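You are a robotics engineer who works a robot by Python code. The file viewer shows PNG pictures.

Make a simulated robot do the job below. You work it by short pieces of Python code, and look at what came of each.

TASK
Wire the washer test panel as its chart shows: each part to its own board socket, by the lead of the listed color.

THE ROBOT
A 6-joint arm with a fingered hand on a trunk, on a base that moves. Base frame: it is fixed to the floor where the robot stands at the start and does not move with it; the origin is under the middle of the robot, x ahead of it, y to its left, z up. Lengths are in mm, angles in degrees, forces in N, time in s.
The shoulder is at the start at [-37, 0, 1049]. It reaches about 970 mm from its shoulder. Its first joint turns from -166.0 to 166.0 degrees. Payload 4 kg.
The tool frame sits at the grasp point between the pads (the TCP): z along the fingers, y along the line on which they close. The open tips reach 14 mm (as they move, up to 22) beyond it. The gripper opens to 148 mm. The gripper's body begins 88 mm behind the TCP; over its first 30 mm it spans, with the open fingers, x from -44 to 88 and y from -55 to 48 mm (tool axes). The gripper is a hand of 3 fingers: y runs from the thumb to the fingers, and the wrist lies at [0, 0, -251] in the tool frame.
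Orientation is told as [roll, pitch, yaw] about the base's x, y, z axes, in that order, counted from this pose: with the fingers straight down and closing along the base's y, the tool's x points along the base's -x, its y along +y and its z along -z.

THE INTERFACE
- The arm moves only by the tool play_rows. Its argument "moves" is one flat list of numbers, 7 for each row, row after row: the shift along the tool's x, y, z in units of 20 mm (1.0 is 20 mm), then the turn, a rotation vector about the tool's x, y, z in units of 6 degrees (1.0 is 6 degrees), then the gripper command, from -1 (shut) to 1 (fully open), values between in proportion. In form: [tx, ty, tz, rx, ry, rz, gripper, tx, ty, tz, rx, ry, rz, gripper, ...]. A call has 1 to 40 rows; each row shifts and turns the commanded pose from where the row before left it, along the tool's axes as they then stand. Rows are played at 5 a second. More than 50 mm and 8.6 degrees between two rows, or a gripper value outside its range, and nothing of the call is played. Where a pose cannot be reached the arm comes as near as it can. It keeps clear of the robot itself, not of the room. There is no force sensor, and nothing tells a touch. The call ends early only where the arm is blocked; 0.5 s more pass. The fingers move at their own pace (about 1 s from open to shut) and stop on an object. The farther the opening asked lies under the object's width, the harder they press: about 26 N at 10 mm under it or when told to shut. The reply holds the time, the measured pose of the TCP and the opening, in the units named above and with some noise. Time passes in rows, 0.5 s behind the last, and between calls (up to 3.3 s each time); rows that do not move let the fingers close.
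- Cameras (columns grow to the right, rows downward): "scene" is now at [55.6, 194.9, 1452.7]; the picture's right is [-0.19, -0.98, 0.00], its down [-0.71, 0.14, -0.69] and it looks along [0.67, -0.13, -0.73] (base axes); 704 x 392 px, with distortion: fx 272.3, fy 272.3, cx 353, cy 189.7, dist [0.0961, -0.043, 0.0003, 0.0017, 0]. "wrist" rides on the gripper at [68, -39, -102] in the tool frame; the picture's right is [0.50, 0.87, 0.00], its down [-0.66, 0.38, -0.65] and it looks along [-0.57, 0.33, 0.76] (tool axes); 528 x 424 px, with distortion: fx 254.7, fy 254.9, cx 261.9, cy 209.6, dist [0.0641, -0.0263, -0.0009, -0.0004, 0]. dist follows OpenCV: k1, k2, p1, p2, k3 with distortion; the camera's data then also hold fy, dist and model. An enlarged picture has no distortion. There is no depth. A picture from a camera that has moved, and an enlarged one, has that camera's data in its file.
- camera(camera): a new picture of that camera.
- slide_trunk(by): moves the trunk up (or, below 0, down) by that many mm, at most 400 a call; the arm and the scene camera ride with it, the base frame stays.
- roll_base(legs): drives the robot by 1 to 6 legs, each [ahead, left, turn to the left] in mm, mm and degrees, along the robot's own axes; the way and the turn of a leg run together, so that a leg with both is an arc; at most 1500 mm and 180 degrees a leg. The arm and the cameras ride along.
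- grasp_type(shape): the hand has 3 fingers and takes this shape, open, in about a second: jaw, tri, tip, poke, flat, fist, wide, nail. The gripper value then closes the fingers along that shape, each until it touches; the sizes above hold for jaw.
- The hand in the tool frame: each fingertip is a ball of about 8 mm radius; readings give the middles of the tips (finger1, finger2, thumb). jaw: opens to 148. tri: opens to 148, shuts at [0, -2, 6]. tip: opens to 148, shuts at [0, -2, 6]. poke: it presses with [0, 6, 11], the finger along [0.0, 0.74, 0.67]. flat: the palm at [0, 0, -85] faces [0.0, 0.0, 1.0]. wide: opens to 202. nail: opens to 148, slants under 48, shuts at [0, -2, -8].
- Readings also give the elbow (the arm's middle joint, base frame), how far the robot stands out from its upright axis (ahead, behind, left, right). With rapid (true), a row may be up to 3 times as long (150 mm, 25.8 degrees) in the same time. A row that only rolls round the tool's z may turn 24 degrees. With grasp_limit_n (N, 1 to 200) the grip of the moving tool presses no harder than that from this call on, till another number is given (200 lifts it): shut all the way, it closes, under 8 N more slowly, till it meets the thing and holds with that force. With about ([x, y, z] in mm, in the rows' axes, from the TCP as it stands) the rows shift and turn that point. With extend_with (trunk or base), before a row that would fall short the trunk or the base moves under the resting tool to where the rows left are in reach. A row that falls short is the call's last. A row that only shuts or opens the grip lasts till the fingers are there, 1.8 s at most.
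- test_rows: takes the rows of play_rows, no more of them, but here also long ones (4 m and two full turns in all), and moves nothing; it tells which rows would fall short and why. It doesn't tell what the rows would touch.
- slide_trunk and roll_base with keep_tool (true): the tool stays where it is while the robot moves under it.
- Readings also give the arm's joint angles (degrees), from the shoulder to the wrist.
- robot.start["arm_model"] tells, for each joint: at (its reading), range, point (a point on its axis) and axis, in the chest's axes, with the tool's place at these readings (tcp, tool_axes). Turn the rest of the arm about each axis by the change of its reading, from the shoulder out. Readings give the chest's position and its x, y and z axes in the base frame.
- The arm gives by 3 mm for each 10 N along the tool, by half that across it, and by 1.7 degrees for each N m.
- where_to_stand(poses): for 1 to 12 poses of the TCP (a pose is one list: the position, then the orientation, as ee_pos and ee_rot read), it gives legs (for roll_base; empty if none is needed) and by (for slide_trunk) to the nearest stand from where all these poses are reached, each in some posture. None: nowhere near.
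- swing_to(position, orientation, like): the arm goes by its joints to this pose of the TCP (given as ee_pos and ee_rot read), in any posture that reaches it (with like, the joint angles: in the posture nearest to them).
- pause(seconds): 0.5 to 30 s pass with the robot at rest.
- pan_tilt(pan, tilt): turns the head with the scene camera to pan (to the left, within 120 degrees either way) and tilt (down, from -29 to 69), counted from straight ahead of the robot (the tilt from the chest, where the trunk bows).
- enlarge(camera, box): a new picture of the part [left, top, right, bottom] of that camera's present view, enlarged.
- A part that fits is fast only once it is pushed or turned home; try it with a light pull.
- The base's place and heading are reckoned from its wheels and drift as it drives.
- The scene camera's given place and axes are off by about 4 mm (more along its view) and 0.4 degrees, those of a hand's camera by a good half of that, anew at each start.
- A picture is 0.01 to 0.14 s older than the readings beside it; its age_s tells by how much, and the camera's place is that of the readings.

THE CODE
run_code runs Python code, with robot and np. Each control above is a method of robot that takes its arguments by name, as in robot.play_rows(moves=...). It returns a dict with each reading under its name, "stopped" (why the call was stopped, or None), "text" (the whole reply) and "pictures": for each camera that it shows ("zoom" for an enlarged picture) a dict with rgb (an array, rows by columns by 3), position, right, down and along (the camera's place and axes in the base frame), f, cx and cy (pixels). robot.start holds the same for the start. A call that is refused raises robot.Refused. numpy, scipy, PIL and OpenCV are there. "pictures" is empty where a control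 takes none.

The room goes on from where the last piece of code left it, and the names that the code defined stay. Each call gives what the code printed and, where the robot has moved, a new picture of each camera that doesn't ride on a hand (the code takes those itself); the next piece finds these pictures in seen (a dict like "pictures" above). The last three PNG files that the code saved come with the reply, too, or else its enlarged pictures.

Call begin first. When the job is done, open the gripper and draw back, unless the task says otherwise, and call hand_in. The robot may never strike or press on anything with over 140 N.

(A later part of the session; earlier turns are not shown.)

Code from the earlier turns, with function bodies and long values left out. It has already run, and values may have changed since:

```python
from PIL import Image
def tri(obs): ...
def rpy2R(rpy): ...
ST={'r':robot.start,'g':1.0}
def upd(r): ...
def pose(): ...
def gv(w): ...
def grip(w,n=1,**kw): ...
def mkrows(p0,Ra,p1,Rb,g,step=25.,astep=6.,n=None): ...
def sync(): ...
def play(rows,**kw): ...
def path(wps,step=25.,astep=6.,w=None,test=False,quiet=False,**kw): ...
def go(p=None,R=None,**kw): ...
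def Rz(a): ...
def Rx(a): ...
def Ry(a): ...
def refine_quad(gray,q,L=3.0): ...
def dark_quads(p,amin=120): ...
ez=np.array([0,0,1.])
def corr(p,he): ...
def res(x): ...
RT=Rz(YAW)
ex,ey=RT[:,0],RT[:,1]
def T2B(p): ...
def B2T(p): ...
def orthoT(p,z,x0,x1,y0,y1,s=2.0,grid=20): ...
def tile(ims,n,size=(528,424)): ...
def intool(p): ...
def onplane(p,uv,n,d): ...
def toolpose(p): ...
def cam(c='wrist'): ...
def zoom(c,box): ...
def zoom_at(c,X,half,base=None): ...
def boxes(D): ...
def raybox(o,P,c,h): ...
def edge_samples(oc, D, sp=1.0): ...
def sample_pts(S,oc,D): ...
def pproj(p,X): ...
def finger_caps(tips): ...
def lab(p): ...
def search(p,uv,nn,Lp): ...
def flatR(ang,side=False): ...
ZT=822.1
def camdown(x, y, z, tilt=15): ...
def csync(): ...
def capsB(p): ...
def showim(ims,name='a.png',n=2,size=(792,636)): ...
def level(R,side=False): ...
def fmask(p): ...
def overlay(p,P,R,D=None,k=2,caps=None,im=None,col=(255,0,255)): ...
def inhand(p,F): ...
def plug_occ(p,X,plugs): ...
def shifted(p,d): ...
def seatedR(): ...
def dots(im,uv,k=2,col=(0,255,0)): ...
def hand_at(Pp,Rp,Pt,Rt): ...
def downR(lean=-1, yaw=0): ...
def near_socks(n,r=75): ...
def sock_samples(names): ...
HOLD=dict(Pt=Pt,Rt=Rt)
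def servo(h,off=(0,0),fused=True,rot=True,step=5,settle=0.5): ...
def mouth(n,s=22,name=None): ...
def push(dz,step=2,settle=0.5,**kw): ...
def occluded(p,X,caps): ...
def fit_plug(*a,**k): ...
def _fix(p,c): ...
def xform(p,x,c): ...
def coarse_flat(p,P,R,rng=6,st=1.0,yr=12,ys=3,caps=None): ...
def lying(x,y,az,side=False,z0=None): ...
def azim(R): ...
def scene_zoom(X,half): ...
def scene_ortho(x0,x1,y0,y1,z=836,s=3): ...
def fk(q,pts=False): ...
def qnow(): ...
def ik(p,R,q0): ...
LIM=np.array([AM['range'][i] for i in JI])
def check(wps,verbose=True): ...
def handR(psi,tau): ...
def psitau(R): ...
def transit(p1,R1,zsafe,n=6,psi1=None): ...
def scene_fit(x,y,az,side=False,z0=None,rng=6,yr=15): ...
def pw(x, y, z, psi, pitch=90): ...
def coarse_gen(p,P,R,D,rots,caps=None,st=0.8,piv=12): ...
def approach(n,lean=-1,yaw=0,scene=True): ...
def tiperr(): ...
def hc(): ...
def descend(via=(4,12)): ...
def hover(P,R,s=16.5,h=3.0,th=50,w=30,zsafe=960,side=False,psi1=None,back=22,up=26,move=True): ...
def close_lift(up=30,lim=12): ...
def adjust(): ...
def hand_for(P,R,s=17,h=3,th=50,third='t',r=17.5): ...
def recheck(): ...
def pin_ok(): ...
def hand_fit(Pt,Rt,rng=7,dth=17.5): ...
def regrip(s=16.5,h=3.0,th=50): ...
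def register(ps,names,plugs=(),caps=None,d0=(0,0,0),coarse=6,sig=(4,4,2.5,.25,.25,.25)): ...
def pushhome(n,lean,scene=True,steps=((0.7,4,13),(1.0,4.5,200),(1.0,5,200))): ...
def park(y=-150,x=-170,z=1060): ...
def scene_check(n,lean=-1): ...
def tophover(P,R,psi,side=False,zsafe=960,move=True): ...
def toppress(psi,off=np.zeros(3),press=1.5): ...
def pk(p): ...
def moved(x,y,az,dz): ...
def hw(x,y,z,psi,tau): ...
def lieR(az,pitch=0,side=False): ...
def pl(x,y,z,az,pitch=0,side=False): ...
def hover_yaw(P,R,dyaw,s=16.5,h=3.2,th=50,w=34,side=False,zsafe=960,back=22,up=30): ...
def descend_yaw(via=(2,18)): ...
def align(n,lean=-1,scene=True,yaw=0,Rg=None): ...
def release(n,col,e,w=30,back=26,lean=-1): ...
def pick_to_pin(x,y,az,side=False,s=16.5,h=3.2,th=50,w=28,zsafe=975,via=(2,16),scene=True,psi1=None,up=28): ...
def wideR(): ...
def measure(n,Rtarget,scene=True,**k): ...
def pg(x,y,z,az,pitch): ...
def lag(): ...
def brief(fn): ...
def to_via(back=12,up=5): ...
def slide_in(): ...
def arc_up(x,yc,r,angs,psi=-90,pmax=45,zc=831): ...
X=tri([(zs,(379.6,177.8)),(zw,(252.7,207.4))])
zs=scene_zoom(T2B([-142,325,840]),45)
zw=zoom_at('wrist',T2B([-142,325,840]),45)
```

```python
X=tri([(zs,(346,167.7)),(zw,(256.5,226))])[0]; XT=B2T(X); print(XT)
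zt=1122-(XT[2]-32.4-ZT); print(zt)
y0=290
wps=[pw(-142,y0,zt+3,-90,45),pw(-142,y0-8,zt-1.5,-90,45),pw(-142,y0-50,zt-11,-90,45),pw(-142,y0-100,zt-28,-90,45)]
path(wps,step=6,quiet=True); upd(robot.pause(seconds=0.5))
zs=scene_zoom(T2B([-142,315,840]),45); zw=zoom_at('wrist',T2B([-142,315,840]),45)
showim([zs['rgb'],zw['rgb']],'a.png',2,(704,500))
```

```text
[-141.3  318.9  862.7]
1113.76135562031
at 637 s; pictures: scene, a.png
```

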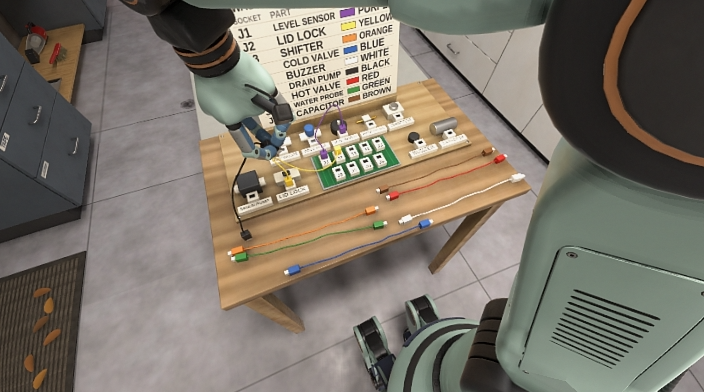

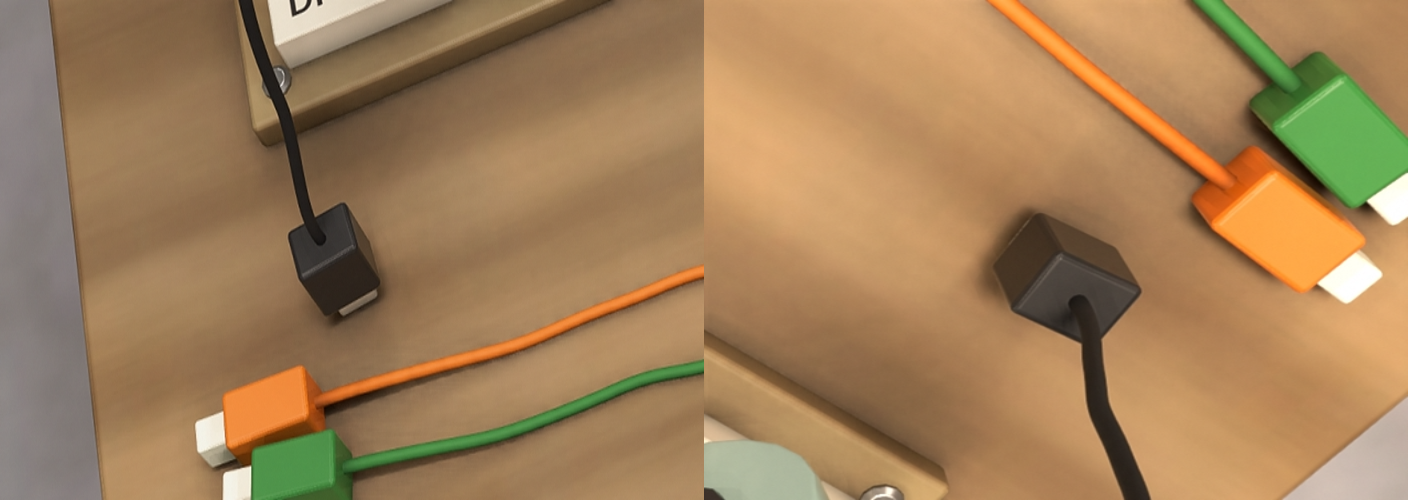

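```python
wps=[pw(-142,y0-140,zt-40,-90,45),pw(-142,y0-175,zt-62,-90,45)]
path(wps,step=6,quiet=True); upd(robot.pause(seconds=0.5))
zs=scene_zoom(T2B([-142,300,860]),70); zw=zoom_at('wrist',T2B([-142,305,840]),55)
showim([zs['rgb'],zw['rgb']],'a.png',2,(704,450))
```

```text
at 641 s; pictures: scene, a.png
```

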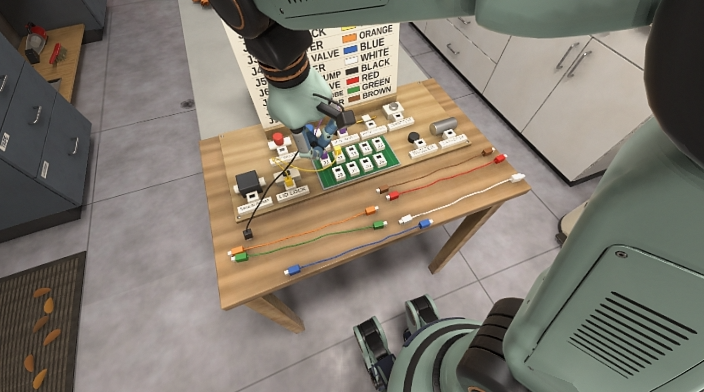

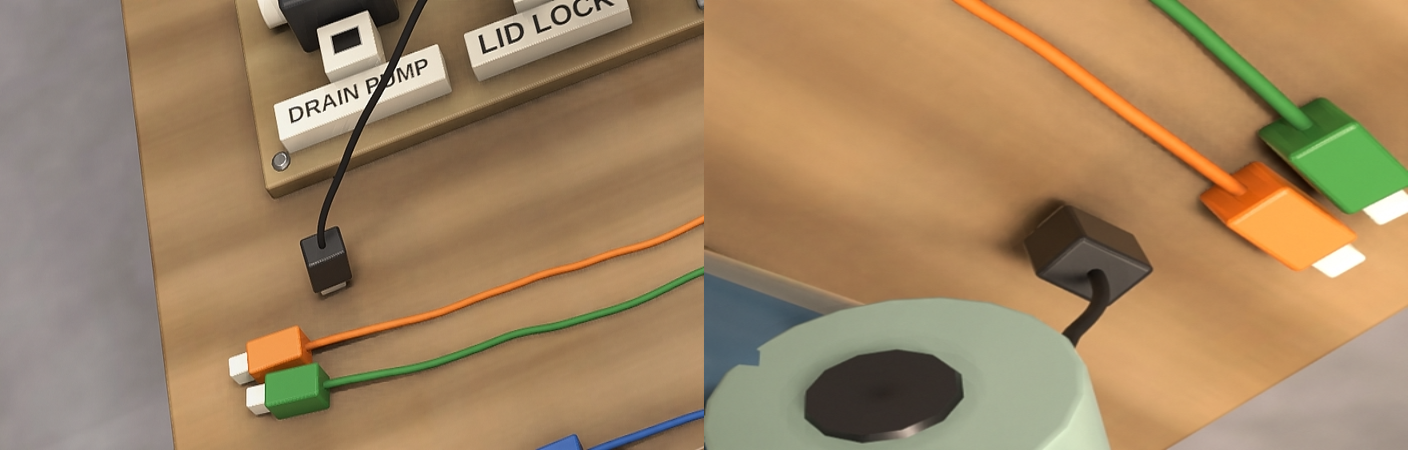

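```python
wps=[pw(-142,y0-212,zt-92,-90,45),pw(-142,y0-245,zt-130,-90,45)]
path(wps,step=6,quiet=True); upd(robot.pause(seconds=0.5))
zs=scene_zoom(T2B([-142,290,860]),70)
showim([zs['rgb']],'a.png',1,(704,390))
```

```text
at 646 s; pictures: scene, a.png
```

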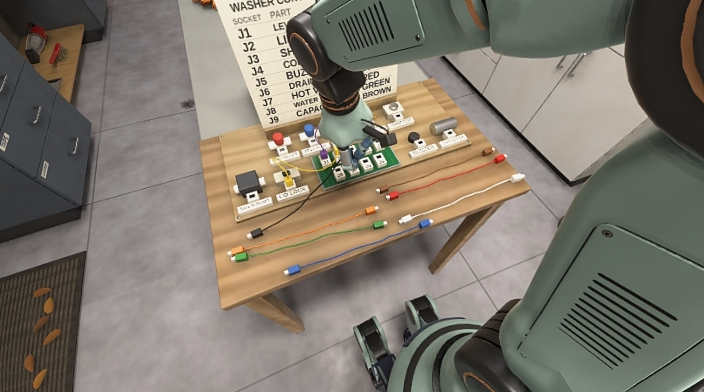

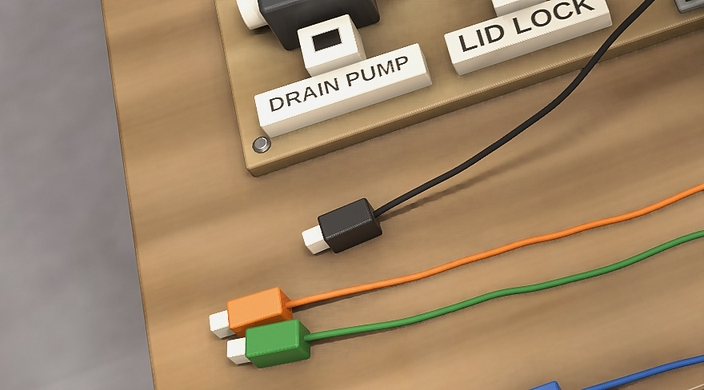

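```python
wps=[pw(-115,52,965,-90,70),pw(-70,58,935,-90,90),pw(-53.2,59,900,-90,90)]
if check(wps):
    path(wps,step=9,astep=4,quiet=True); upd(robot.pause(seconds=0.5))
    ims=hand_fit(HOLD['Pt'],HOLD['Rt'])
    ok=align('J6'); print(ok)
```

```text
check True min [  -5.    0.  105.    4.   53. -131.] max [ 13.  22. 115.  46.  62. -87.] end [  12.   22.  105.   46.   60. -131.]
in hand [-1.7 -1.5 21.1] theta 56.8 a [-0.  -0.5  0.8] n [-1.  0. -0.] [0.76] [101] 
  tips in plug [[-17.6, -13.2, 5.9], [-17.4, 10.6, 5.6], [-12.7, -2.0, 16.2]]
wrist: reg [-0.7 -1.1  2.2] n278 inl1.00 | plug Pt [-1.3 -1.8 20.1] [0.68] [107] rel [-1.  -1.2 18.5] ang [2.2 1.6 0.2]
   scene: reg [ 6.  -2.9 -2.8] n171 inl0.60 | [0.63, 0.62] [107, 108] toward cam 0.36 rel [-1.1 -1.4 18.7] ang [3.1 1.3 0.5]
wrist: reg [-0.7 -0.8  2.4] n244 inl0.99 | plug Pt [-1.6 -1.7 20.8] [0.71] [104] rel [-0.   0.7 11.4] ang [-3.3 -0.6 -0.1]
   scene: reg [ 5.8 -2.4 -2.4] n139 inl0.49 | [0.51, 0.69] [101, 129] toward cam 0.60 rel [-0.3  0.4 11.7] ang [-2.3 -1.5 -2. ]
aligned [-0.1  0.   2.9]
True
at 653 s; pictures: scene, a.png
```

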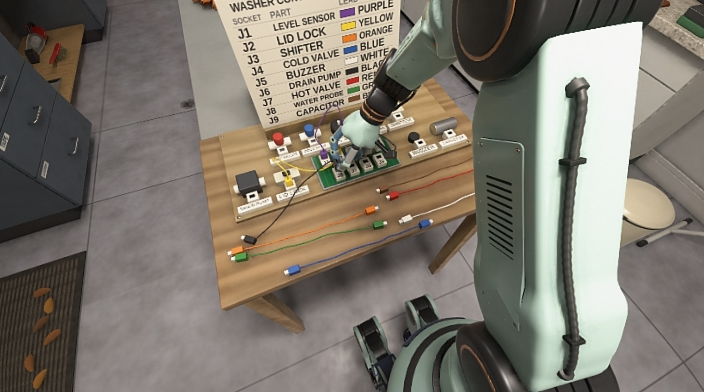

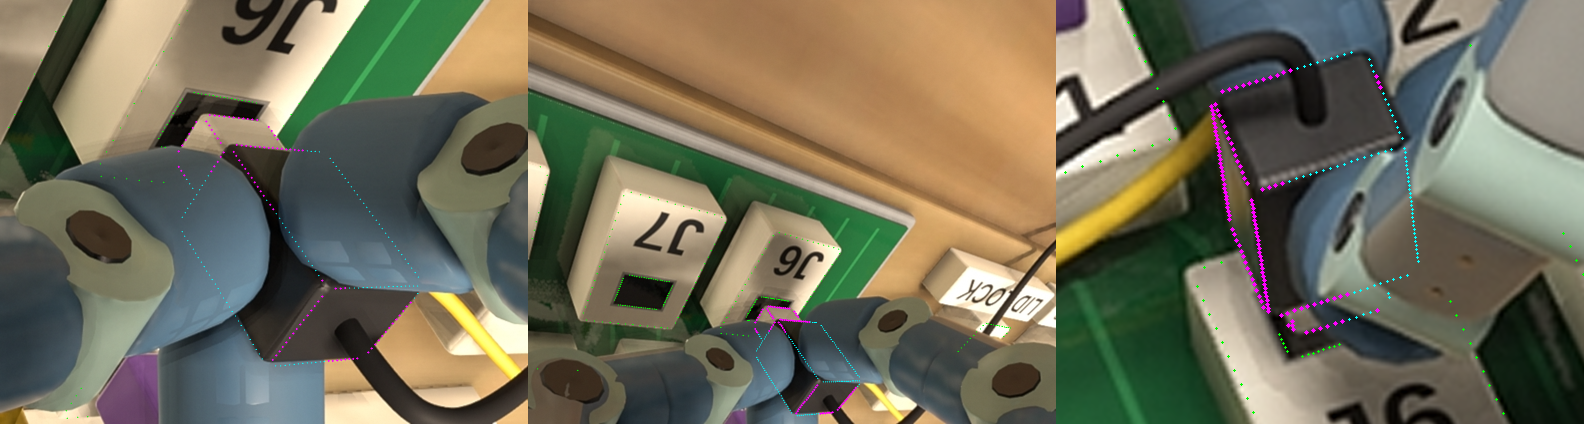

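```python
servo(7.5,rot=False,step=2)
measure('J6',downR(-1),True,coarse=2.5); hc()
im,zq=mouth('J6'); 
showim([im,zq['rgb']],'m.png',2,(660,530))
```

```text
wrist: reg [-0.8 -0.6  1.3] n236 inl0.89 | plug Pt [-2.1 -0.9 21.3] [0.68] [78] rel [1.  1.6 7.3] ang [-0.1 -2.5  0.5]
   scene: reg [ 5.8 -2.4 -2.4] n142 inl0.47 | [0.7, 0.55] [80, 115] toward cam 1.57 rel [0.3 0.6 8.3] ang [ 0.1 -3.4  0.1]
   hand-cmd [ 0.4 -0.1  0.2] tips [[11.6, 3.1, 3.2], [-11.8, 2.8, 2.6], [0.4, -8.6, 0.8]]
at 655 s; pictures: scene, a.png, m.png
```

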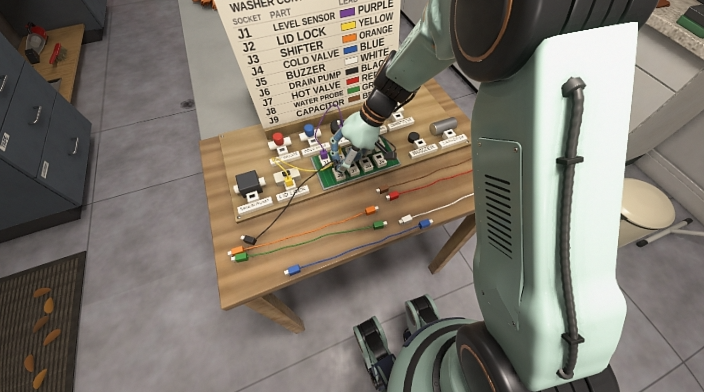

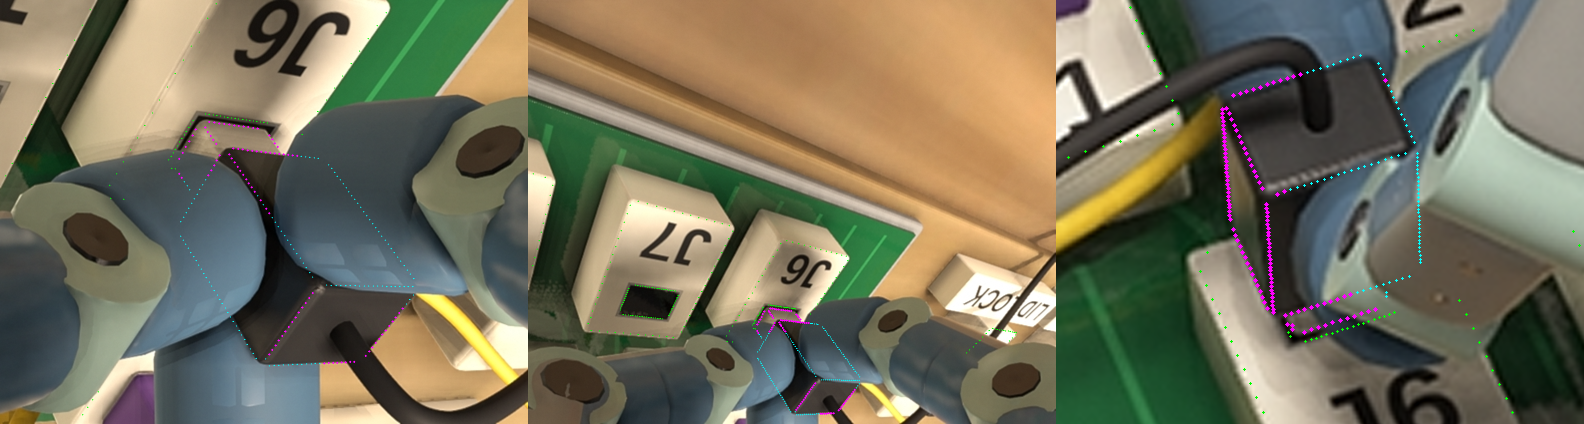

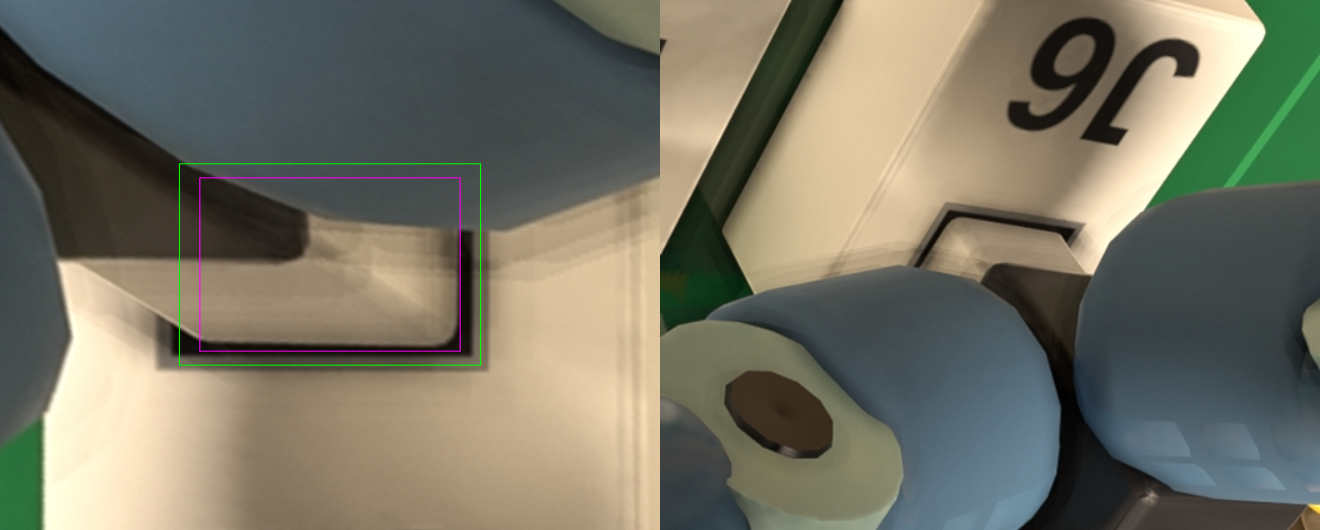

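```python
ST['g']=-1.0
e=pushhome('J6',-1,steps=((1.2,5,13),(1.2,4.5,200),(1.0,4.5,200)))
```

```text
wrist: reg [ 0.5 -0.8  1.4] n231 inl0.89 | plug Pt [-2.3 -0.3 20.7] [0.82] [61] rel [1.3 2.3 5.3] ang [ 0.2 -3.3  0.7]
   scene: reg [ 5.9 -2.5 -2.4] n146 inl0.44 | [0.79, 0.54] [66, 112] toward cam 2.06 rel [0.2 1.  6.6] ang [ 0.  -3.3  0.7]
   hand-cmd [ 0.4 -0.8  2.4] tips [[11.6, 3.1, 3.2], [-11.8, 2.8, 2.6], [-0.1, -7.5, 1.8]]
wrist: reg [-1.2 -1.2  1.4] n195 inl0.90 | plug Pt [-1.4  0.3 19.9] [0.78] [67] rel [0.3 2.5 3.3] ang [ 2.1 -1.8 -0.1]
   scene: reg [ 6.  -2.6 -2.6] n139 inl0.50 | [0.73, 0.56] [82, 117] toward cam 2.05 rel [-0.8  0.9  4.1] ang [-0.8  0.8  1.2]
   hand-cmd [ 0.3 -2.   3.8] tips [[11.7, 3.0, 2.0], [-11.2, 3.8, 2.2], [0.6, -5.6, 0.1]]
wrist: reg [-0.4 -1.7  3.1] n187 inl0.93 | plug Pt [-1.5 -0.1 19.5] [0.83] [47] rel [ 0.6  2.  -0.8] ang [-0.5 -0.8 -0.3]
   scene: reg [ 5.8 -2.5 -2.4] n131 inl0.50 | [0.64, 0.85] [53, 92] toward cam 1.22 rel [ 0.1  0.9 -0.4] ang [-2.6 -0.5 -1.7]
   hand-cmd [ 0.5 -2.9  4.1] tips [[11.7, 3.0, 2.0], [-11.2, 3.8, 2.2], [0.6, -5.6, 0.1]]
at 660 s; pictures: scene, a.png
```

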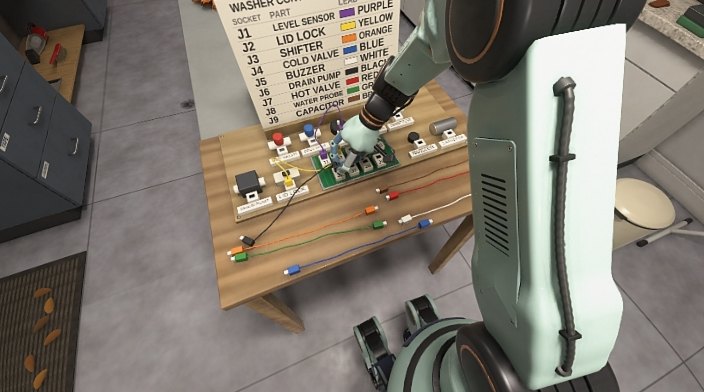

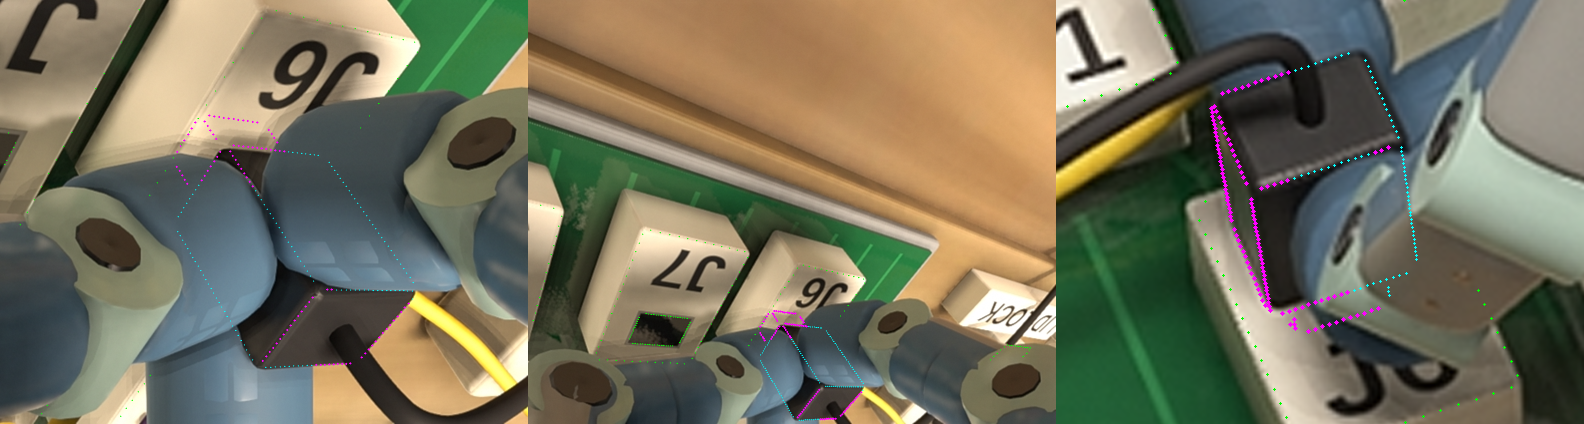

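```python
def zT(): return B2T(np.array(ST['r']['ee_pos']))
def press_pull(lat):
    # lat: unit vector away from the hand's lean
    for i in range(3):
        if lag()[2]>=5.6: break
        z0=zT()[2]; go(ST['cp']+0.4*lat-2.2*ez,None,step=2,quiet=True); upd(robot.pause(seconds=0.5))
        print(' press: lag',lag().round(1),'sank %.1f'%(z0-zT()[2]))
    Pp=ST['cp'].copy(); zp=zT()[2]
    go(ST['cp']+RT@lag()*0.9,None,step=3,quiet=True); upd(robot.pause(seconds=0.5)); z0=zT()[2]
    print(' relaxed: lag',lag().round(1),'rose %.1f'%(z0-zp))
    for i in range(3):
        go(ST['cp']+1.6*ez,None,step=2,quiet=True); upd(robot.pause(seconds=0.5))
        print(' pull: lag',lag().round(1),'rose %.1f'%(zT()[2]-z0))
        if lag()[2]<-2.3: break
    go(Pp,None,step=2,quiet=True); upd(robot.pause(seconds=0.5)); print(' repress: lag',lag().round(1),'dz vs first press %.1f'%(zT()[2]-zp))
    return RT@lag()
e=press_pull(ey)
ims=release('J6','black',e)
showim([i['rgb'] if isinstance(i,dict) else i for i in ims]+[cam('wrist')['rgb']],'a.png',2)
```

```text
press: lag [ 1.7 -3.2  4.6] sank 0.4
 press: lag [ 1.8 -2.9  5.1] sank 1.7
 press: lag [ 2.1 -4.2  6. ] sank 1.3
 relaxed: lag [ 0.6 -0.5  1.1] rose 0.5
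 pull: lag [ 0.7 -0.5 -0.3] rose 0.2
 pull: lag [ 0.5 -0.6 -1.8] rose 0.3
 pull: lag [ 0.5 -0.5 -3.2] rose 0.5
 repress: lag [ 1.7 -3.6  4.3] dz vs first press -1.7
at 673 s; pictures: scene, a.png
```

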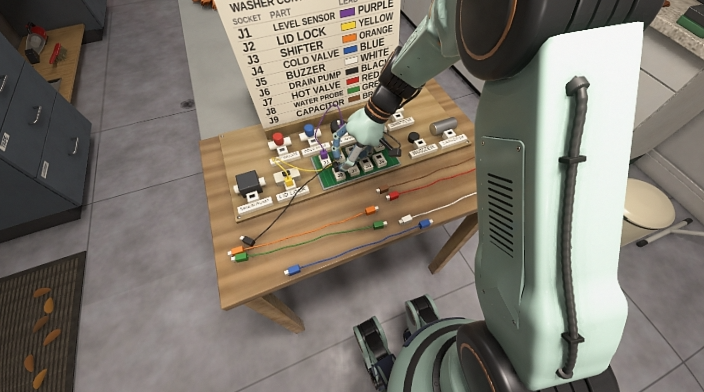

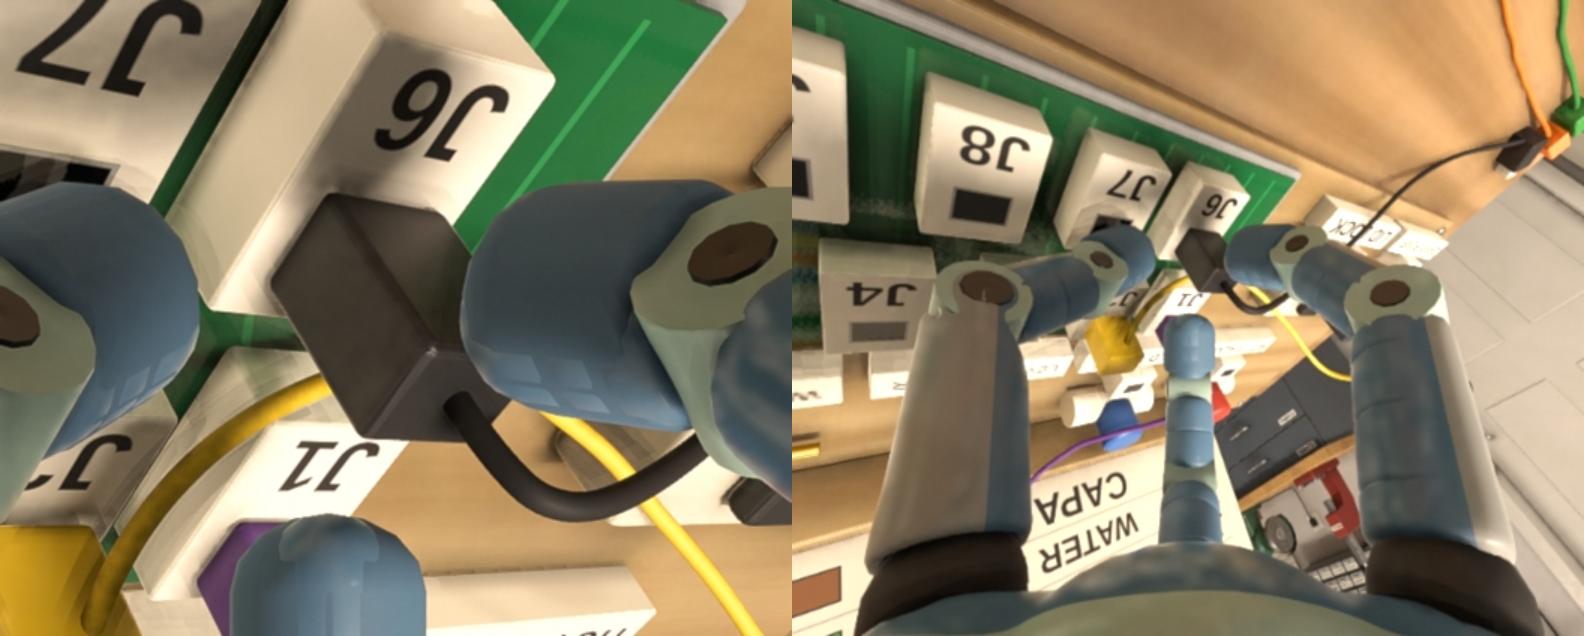

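```python
def retreat(d=45,up=15):
    go(ST['cp']-d*ST['cR'][:,2]+up*ez,None,step=12,quiet=True)
retreat(); park(y=-60)
im=scene_check('J6',-1)
o=scene_ortho(-290,-40,-400,400,836,2)
z=scene_zoom(T2B([-150,310,835]),45)
Image.fromarray(o).save('o.png'); showim([im,z['rgb']],'a.png',2,(704,390))
```

```text
seated J6 [0.1 0.7 0. ] ang [ 0.9 -0.6 -0.2] [0.67]
at 678 s; pictures: scene, o.png, a.png
```

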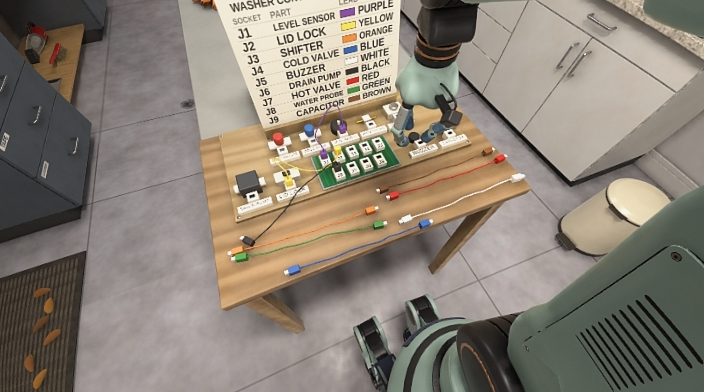

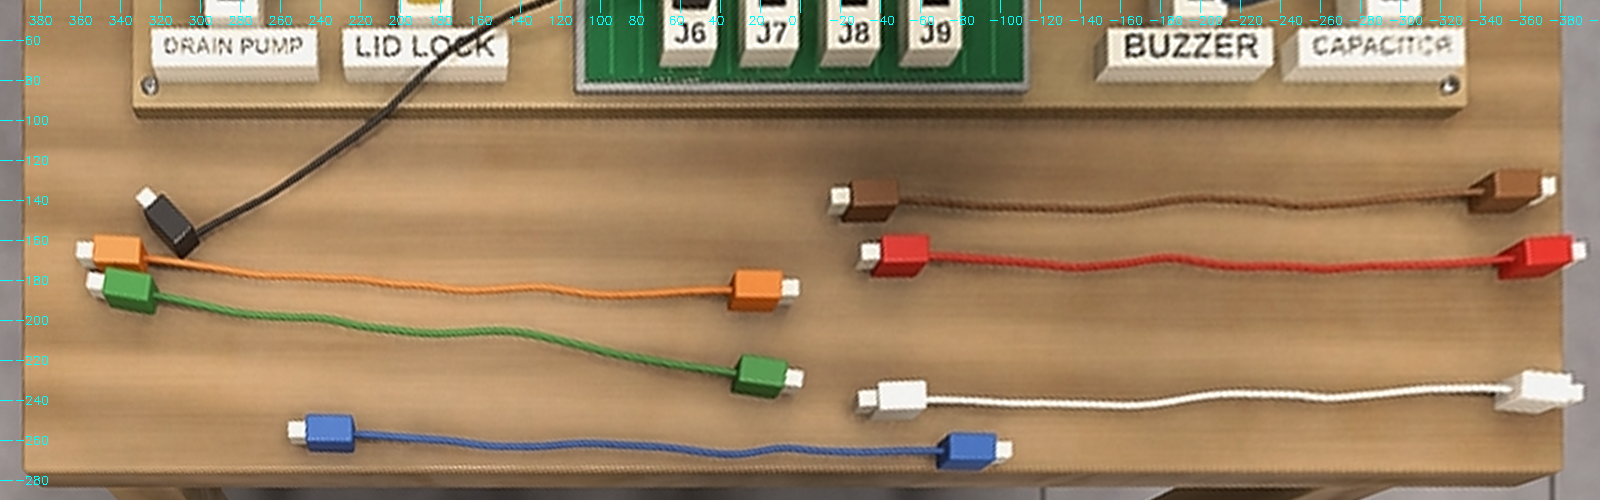

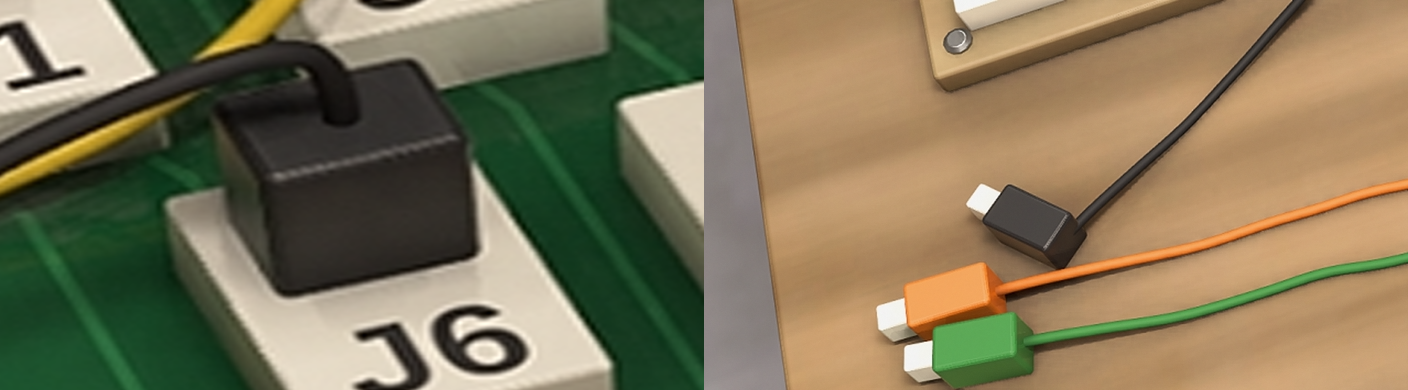

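```python
Pb,Rb,i1=scene_fit(-143,323,38,rng=6,yr=15)
Po,Ro,i2=scene_fit(-166,353,90,rng=5,yr=9)
Pg,Rg_,i3=scene_fit(-184,348,85,rng=5,yr=9)
showim([i1,i2,i3],'a.png',3,(528,300))
print(brief(handR)); print(brief(hw)); print(brief(park)); print(ST['r']['gripper_width'], ST['r']['fingertips'])
```

```text
scene fit [-142.8  323.3  830.5] 42.8 [0.69]
scene fit [-165.5  353.1  830.4] 85.7 [0.5]
scene fit [-181.6  347.7  830.4] 79.1 [0.7]
RT Rz psi () @ Ry tau () @ rpy2R <build_lis> (0, 0, 90) <list_exte> () @ <return_va>
T2B x, y z <build_lis> () handR psi, tau () <build_tup> <return_va>
csync () transit T2B x, y z <build_lis> () handR -130 0 () z () =>wps; check wps False () <pop_jump_>  <raise_var> path wps 35 8 True ('step', 'astep', 'quiet') () <return_co>
29.7 [[18.6, 10.7, 5.7], [-18.8, 11.2, 6.6], [-0.2, -23.5, 6.1]]
at 678 s; pictures: a.png
```

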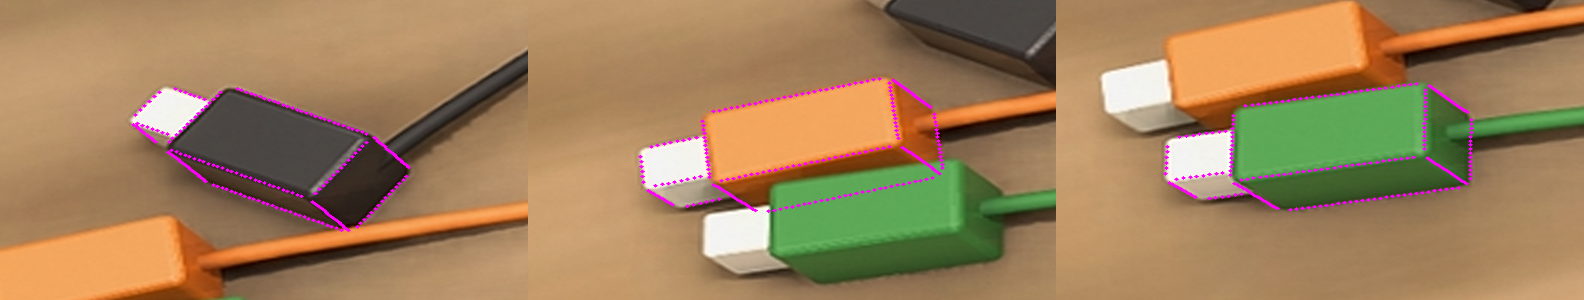

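```python
grip(54,4)
def thumb_at(x,y,z,psi=-90,tau=0):
    R=handR(psi,tau); t=np.array(ST['r']['fingertips'][2])
    return (T2B([x,y,z])-R@t,R)
csync()
p,R=thumb_at(-146,346,ZT+45)
wps=transit(p,R,1000)
if check(wps):
    path(wps[:-1],step=35,astep=8,quiet=True); path(wps[-1:],step=18,quiet=True); upd(robot.pause(seconds=0.5))
    zw=zoom_at('wrist',T2B([-155,338,835]),50); zs=scene_zoom(T2B([-155,338,845]),45)
    print(B2T(np.array(ST['r']['ee_pos'])+ST['cR']@np.array(ST['r']['fingertips'][2])), lag())
    im=overlay(zw,Po,Ro)
    showim([im,zs['rgb']],'a.png',2,(704,500))
```

```text
check True min [-47.  -8.  83.  -9.  51. -61.] max [ 10.  31. 114.   2.  67. -39.] end [-45.  31.  91.  -9.  51. -39.]
[-143.   342.5  864.9] [ 3.  -3.5 -2.2]
at 686 s; pictures: scene, a.png
```

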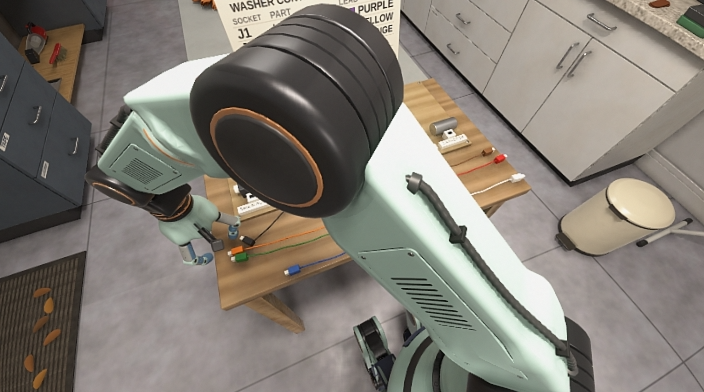

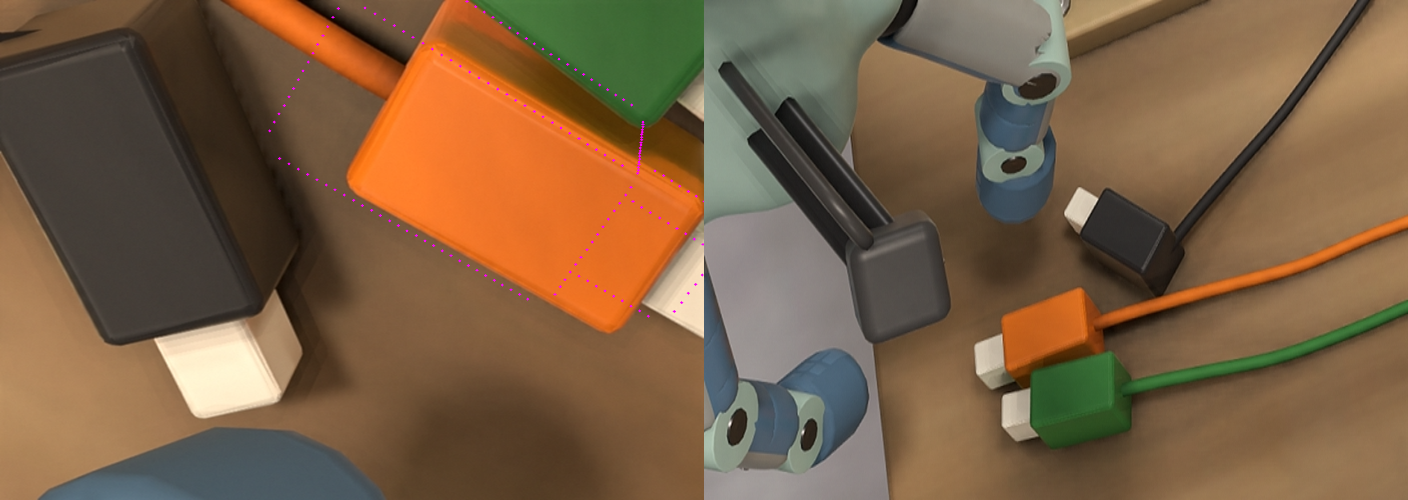

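```python
def thumbT(): return B2T(np.array(ST['r']['ee_pos'])+rpy2R(ST['r']['ee_rot'])@np.array(ST['r']['fingertips'][2]))
def thumb_to(x,y,z,step=5):
    d=np.array([x,y,z])-thumbT(); go(ST['cp']+RT@d,None,step=step,quiet=True); upd(robot.pause(seconds=0.5)); print('thumb',thumbT().round(1),lag().round(1))
thumb_to(-146,351,ZT+22,8)
thumb_to(-146,351,ZT+10.3,4)
thumb_to(-153,346,ZT+10.3,2)
thumb_to(-175,345,ZT+10.3,3)
zs=scene_zoom(T2B([-175,335,835]),50); zw=cam('wrist')
showim([zs['rgb'],zw['rgb']],'a.png',2,(704,450))
```

```text
thumb [-146.6  350.9  844.8] [ 2.4 -3.5 -1.5]
thumb [-144.8  350.8  831.6] [ 3.5 -3.8 -2.3]
thumb [-152.8  346.6  833.6] [ 3.7 -3.1 -1. ]
thumb [-174.7  345.2  831.1] [ 4.  -2.9 -2.3]
at 694 s; pictures: scene, a.png
```

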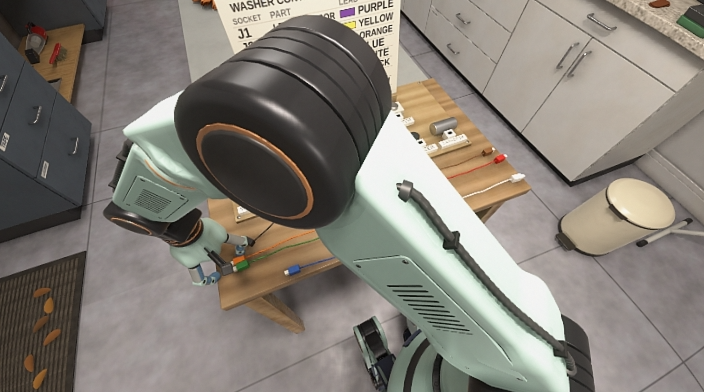

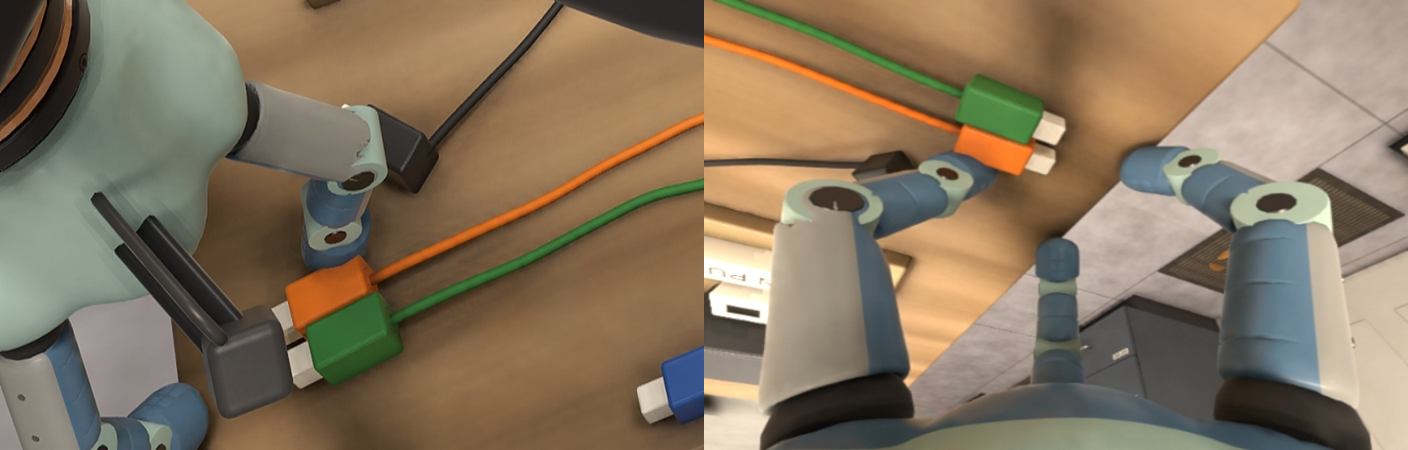

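```python
thumb_to(-202,343,ZT+10.3,3)
thumb_to(-196,343,ZT+14,3)
go(ST['cp']+ez*90,None,step=20,quiet=True)
grip(28,1)
park(y=120,x=-200,z=1060)
Pb,Rb,i1=scene_fit(-143,323,42,rng=6,yr=15)
z=scene_zoom(T2B([-175,310,835]),70)
showim([i1,z['rgb']],'a.png',2,(704,390))
```

```text
thumb [-203.1  342.9  833. ] [ 2.9 -3.1 -1.7]
thumb [-195.4  342.3  836.1] [ 3.5 -3.8 -1.7]
scene fit [-142.7  323.4  830.5] 42.7 [0.68]
at 704 s; pictures: scene, a.png
```

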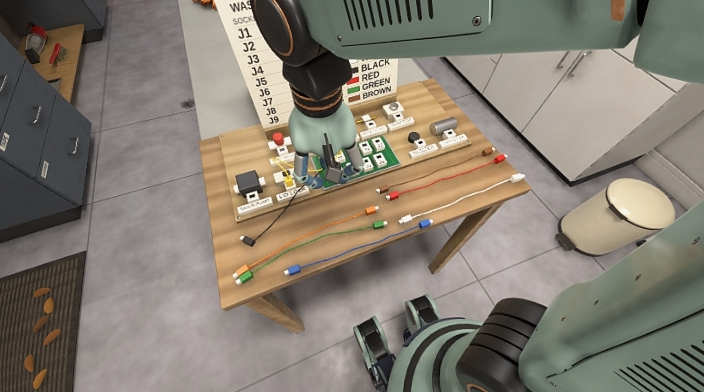

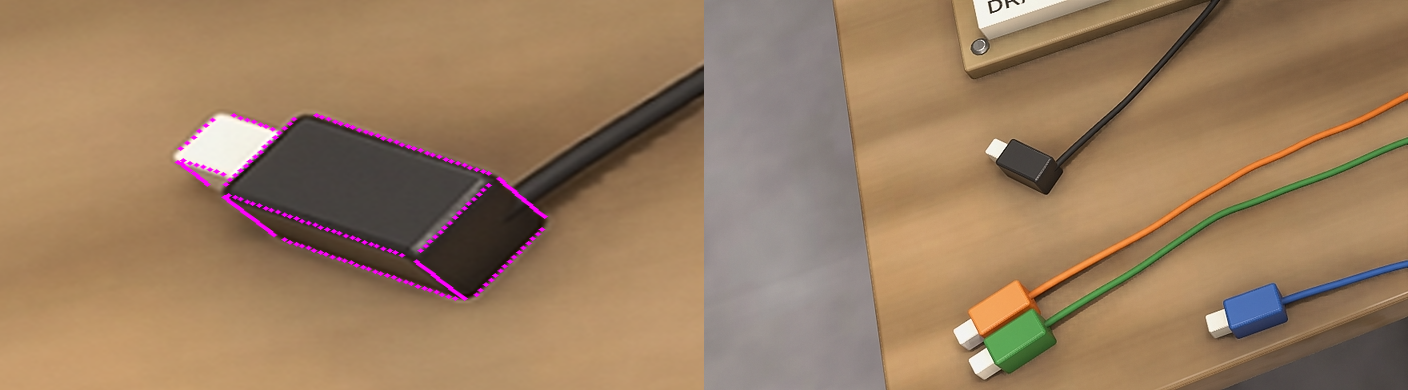

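```python
print(brief(check)); print(LIM)
def plan_pick(P,R,psi1,th=50,zsafe=1000):
    Rl=level(R); hp,hR=hand_for(P,Rl,s=16.5,h=3.0,th=th)
    csync(); hv=hp-Rl[:,0]*22+ez*28
    return transit(hv,hR,zsafe,psi1=psi1)+[(hp,hR)], hp,hR
for dy in (0,10,20):
    wps,hp,hR=plan_pick(Pb,Rz(dy)@Rb,None)
    print(dy,psitau(hR)); check(wps)
    check(wps+[pw(-150,315,870,42.7+dy,0),pw(-140,300,930,60,50),pw(-100,285,940,90,50),pw(-50.2,280.5,920,90,90),pw(-50.2,280.5,857,90,90)])
```

```text
qnow () =>q; ST 'cp' [] ST 'cR' [] =>R, p; <build_lis> =>Q; False =>bad; wps <get_iter> <extended_> <for_iter> <unpack_se> =>a, B; B <pop_jump_> R <jump_forw> B =>B, a; <pop_jump_> p <jump_forw> np array a float () =>a; Rot from_matrix R T B @ () as_rotvec () =>rv; max 1 int np ceil max np linalg norm a, p - () 50 / np degrees np linalg norm rv () () 15 / () () () () =>n; np arange 1 n 1 + () n / <get_iter> <for_iter> =>t; ik p, a p - t * + R Rot from_rotvec rv, t * () as_matrix () @ q () <unpack_se> =>q, e; Q append q () bad, e 0.5 <compare_o> |= =>bad; <jump_back> <end_for> a, B =>R, p; <extended_> <jump_back> <end_for> np array Q () =>Q; min Q LIM None None <build_sli> 0 <build_tup> [] - min () LIM None None <build_sli> 1 <build_tup> [] Q - min () () =>m; bad <unary_not> <pop_jump_> m 2 <compare_o> <pop_jump_> Q None None <build_sli> 4 <build_tup> [] min () 8 <compare_o> =>ok; verbose <pop_jump_> ok <pop_jump_> print 'check' ok 'min' Q min 0 () round () 'max' Q max 0 () round () 'end' q round () () ok <return_va>
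[[-164.  164.]
 [ -84.  118.]
 [   2.  147.]
 [-164.  164.]
 [-115.  115.]
 [-172.  172.]]
0 (np.float64(-317.28234700880955), np.float64(-50.0))
check False min [-39.  -9. 102.  -5.  13. -26.] max [-16.  24. 145. 183.  77.  75.] end [-36.  24. 141. 178.  43.  -7.]
check False min [-42.  -9.  61.  -5. -90. -61.] max [-16.  48. 147. 184.  77.  75.] end [-41.  48.  64. 151. -84. -38.]
10 (np.float64(-307.28234700880955), np.float64(-50.0))
check True min [-30.  -9. 101.  -5.  17. -26.] max [-15.  24. 143. 158.  78.  71.] end [-29.  24. 139. 158.  41.  -2.]
check False min [-42.  -9.  61. -29.   9. -26.] max [-15.  48. 145. 158.  90. 159.] end [-41.  48.  63. -29.  84. 142.]
20 (np.float64(-297.28234700880955), np.float64(-49.99999999999999))
check True min [-26.  -9. 100.  -5.  26. -26.] max [-15.  24. 139. 137.  79.  67.] end [-24.  24. 136. 137.  40.   5.]
check True min [-42.  -9.  61. -29.  14. -26.] max [-15.  48. 141. 137.  90. 159.] end [-41.  48.  63. -29.  84. 142.]
at 704 s; pictures: none, as the robot has not moved
```

```python
print(brief(hover_yaw)); print(brief(descend_yaw)); print(brief(regrip))
ims=hover_yaw(Pb,Rb,18,s=15.5,h=3.0,th=50,w=34,zsafe=1000)
showim(ims,'a.png',2)
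```

```text
P, R None None <build_sli> 0 <build_tup> [] s * - =>c; Rz dyaw () =>Q; hand_for c, Q P, c - @ + Q level R () @ s, h th ('s', 'h', 'th') () <unpack_se> =>hp, hR; hp, Q level R () @ None None <build_sli> 0 <build_tup> [] back * - ez up * + =>hv; csync () transit hv, hR zsafe () =>wps; check wps False () <pop_jump_>  <raise_var> path wps None -1 <binary_sl> 35 8 w True ('step', 'astep', 'w', 'quiet') () path wps -1 None <binary_sl> 15 True ('step', 'quiet') () hover P, R s, h th, w side False ('s', 'h', 'th', 'w', 'side', 'move') () =>ims; dyaw PK 'dyaw' =>; ims <return_va>
PK 'z' [] =>zz, zz; 'tp' [] copy () zz 'tR' [] copy () ST 'cp' =>; ST 'cR' =>; PK 'P' [] PK 'R' [] =>R, P; P, R None None <build_sli> 0 <build_tup> [] PK 's' [] * - =>c; Rz PK 'dyaw' [] () =>Q, Q; level R () @ =>Rl; hand_for c, Q P, c - @ + Rl PK 's' [] PK 'h' [] PK 'th' [] ('s', 'h', 'th') () <unpack_se> =>hp, hR; path hp, Rl None None <build_sli> 0 <build_tup> [] via 0 [] * - ez via 1 [] * + hR <build_tup> hp, hR <build_tup> <build_lis> 6 True ('step', 'quiet') () upd robot pause 0.5 ('seconds',) () () hR T P, hp - @ hR T R @ PK 'Pt' =>; PK 'Rt' =>; recheck () <return_va>
ST 'cp' [] ST 'cR' [] PK 'Pt' [] @ + =>P; ST 'cR' [] PK 'Rt' [] @ =>R; hand_for P level R () s, h th ('s', 'h', 'th') () <unpack_se> =>hp, hR; go hp, hR 4 4 True ('step', 'astep', 'quiet') () upd robot pause 0.5 ('seconds',) () () PK update s, h th, hR T P, hp - @ hR T R @ ('s', 'h', 'th', 'Pt', 'Rt') () recheck () <return_va>
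hover fit [-145.5  328.9  828.3] 43.3 [0.91] [187] vs prior [-2.8  5.5 -2.2] tips [[21.9, 12.5, 6.0], [-21.6, 13.2, 5.5], [-0.3, -24.7, 6.2]]
at 713 s; pictures: scene, a.png
```

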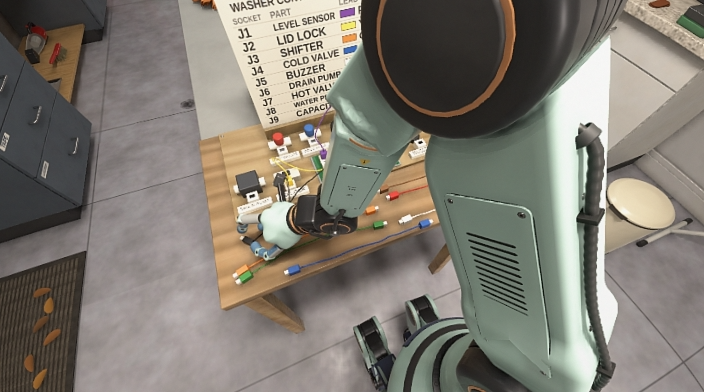

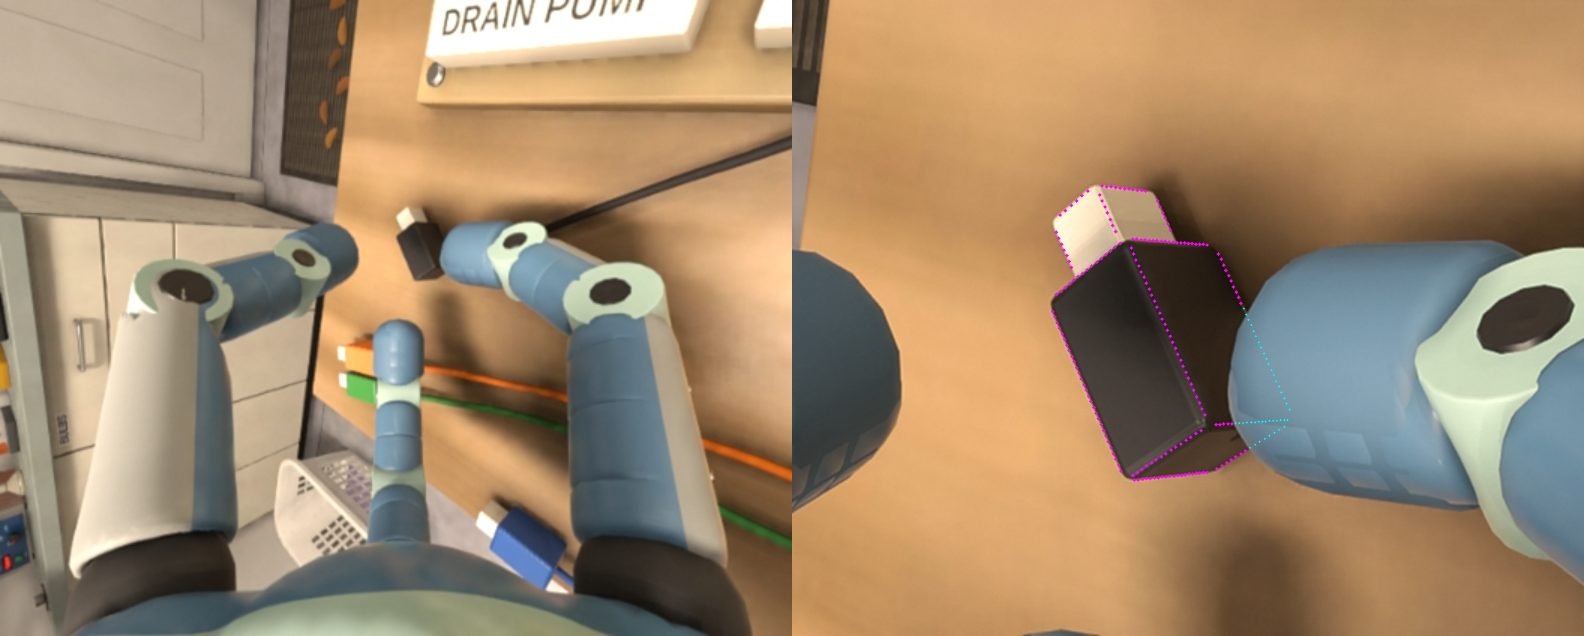

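```python
ims=descend_yaw(via=(-3,18)); print(lag().round(1))
showim(ims+[cam('wrist')['rgb']],'a.png',2)
```

```text
pinch point in plug (a,n,up) [-15.3   0.4   3.3] [0.85] tips [[21.9, 12.5, 6.0], [-21.6, 13.2, 5.5], [-0.3, -24.7, 6.2]]
[ 0.9 -0.6  0.8]
at 716 s; pictures: scene, a.png
```

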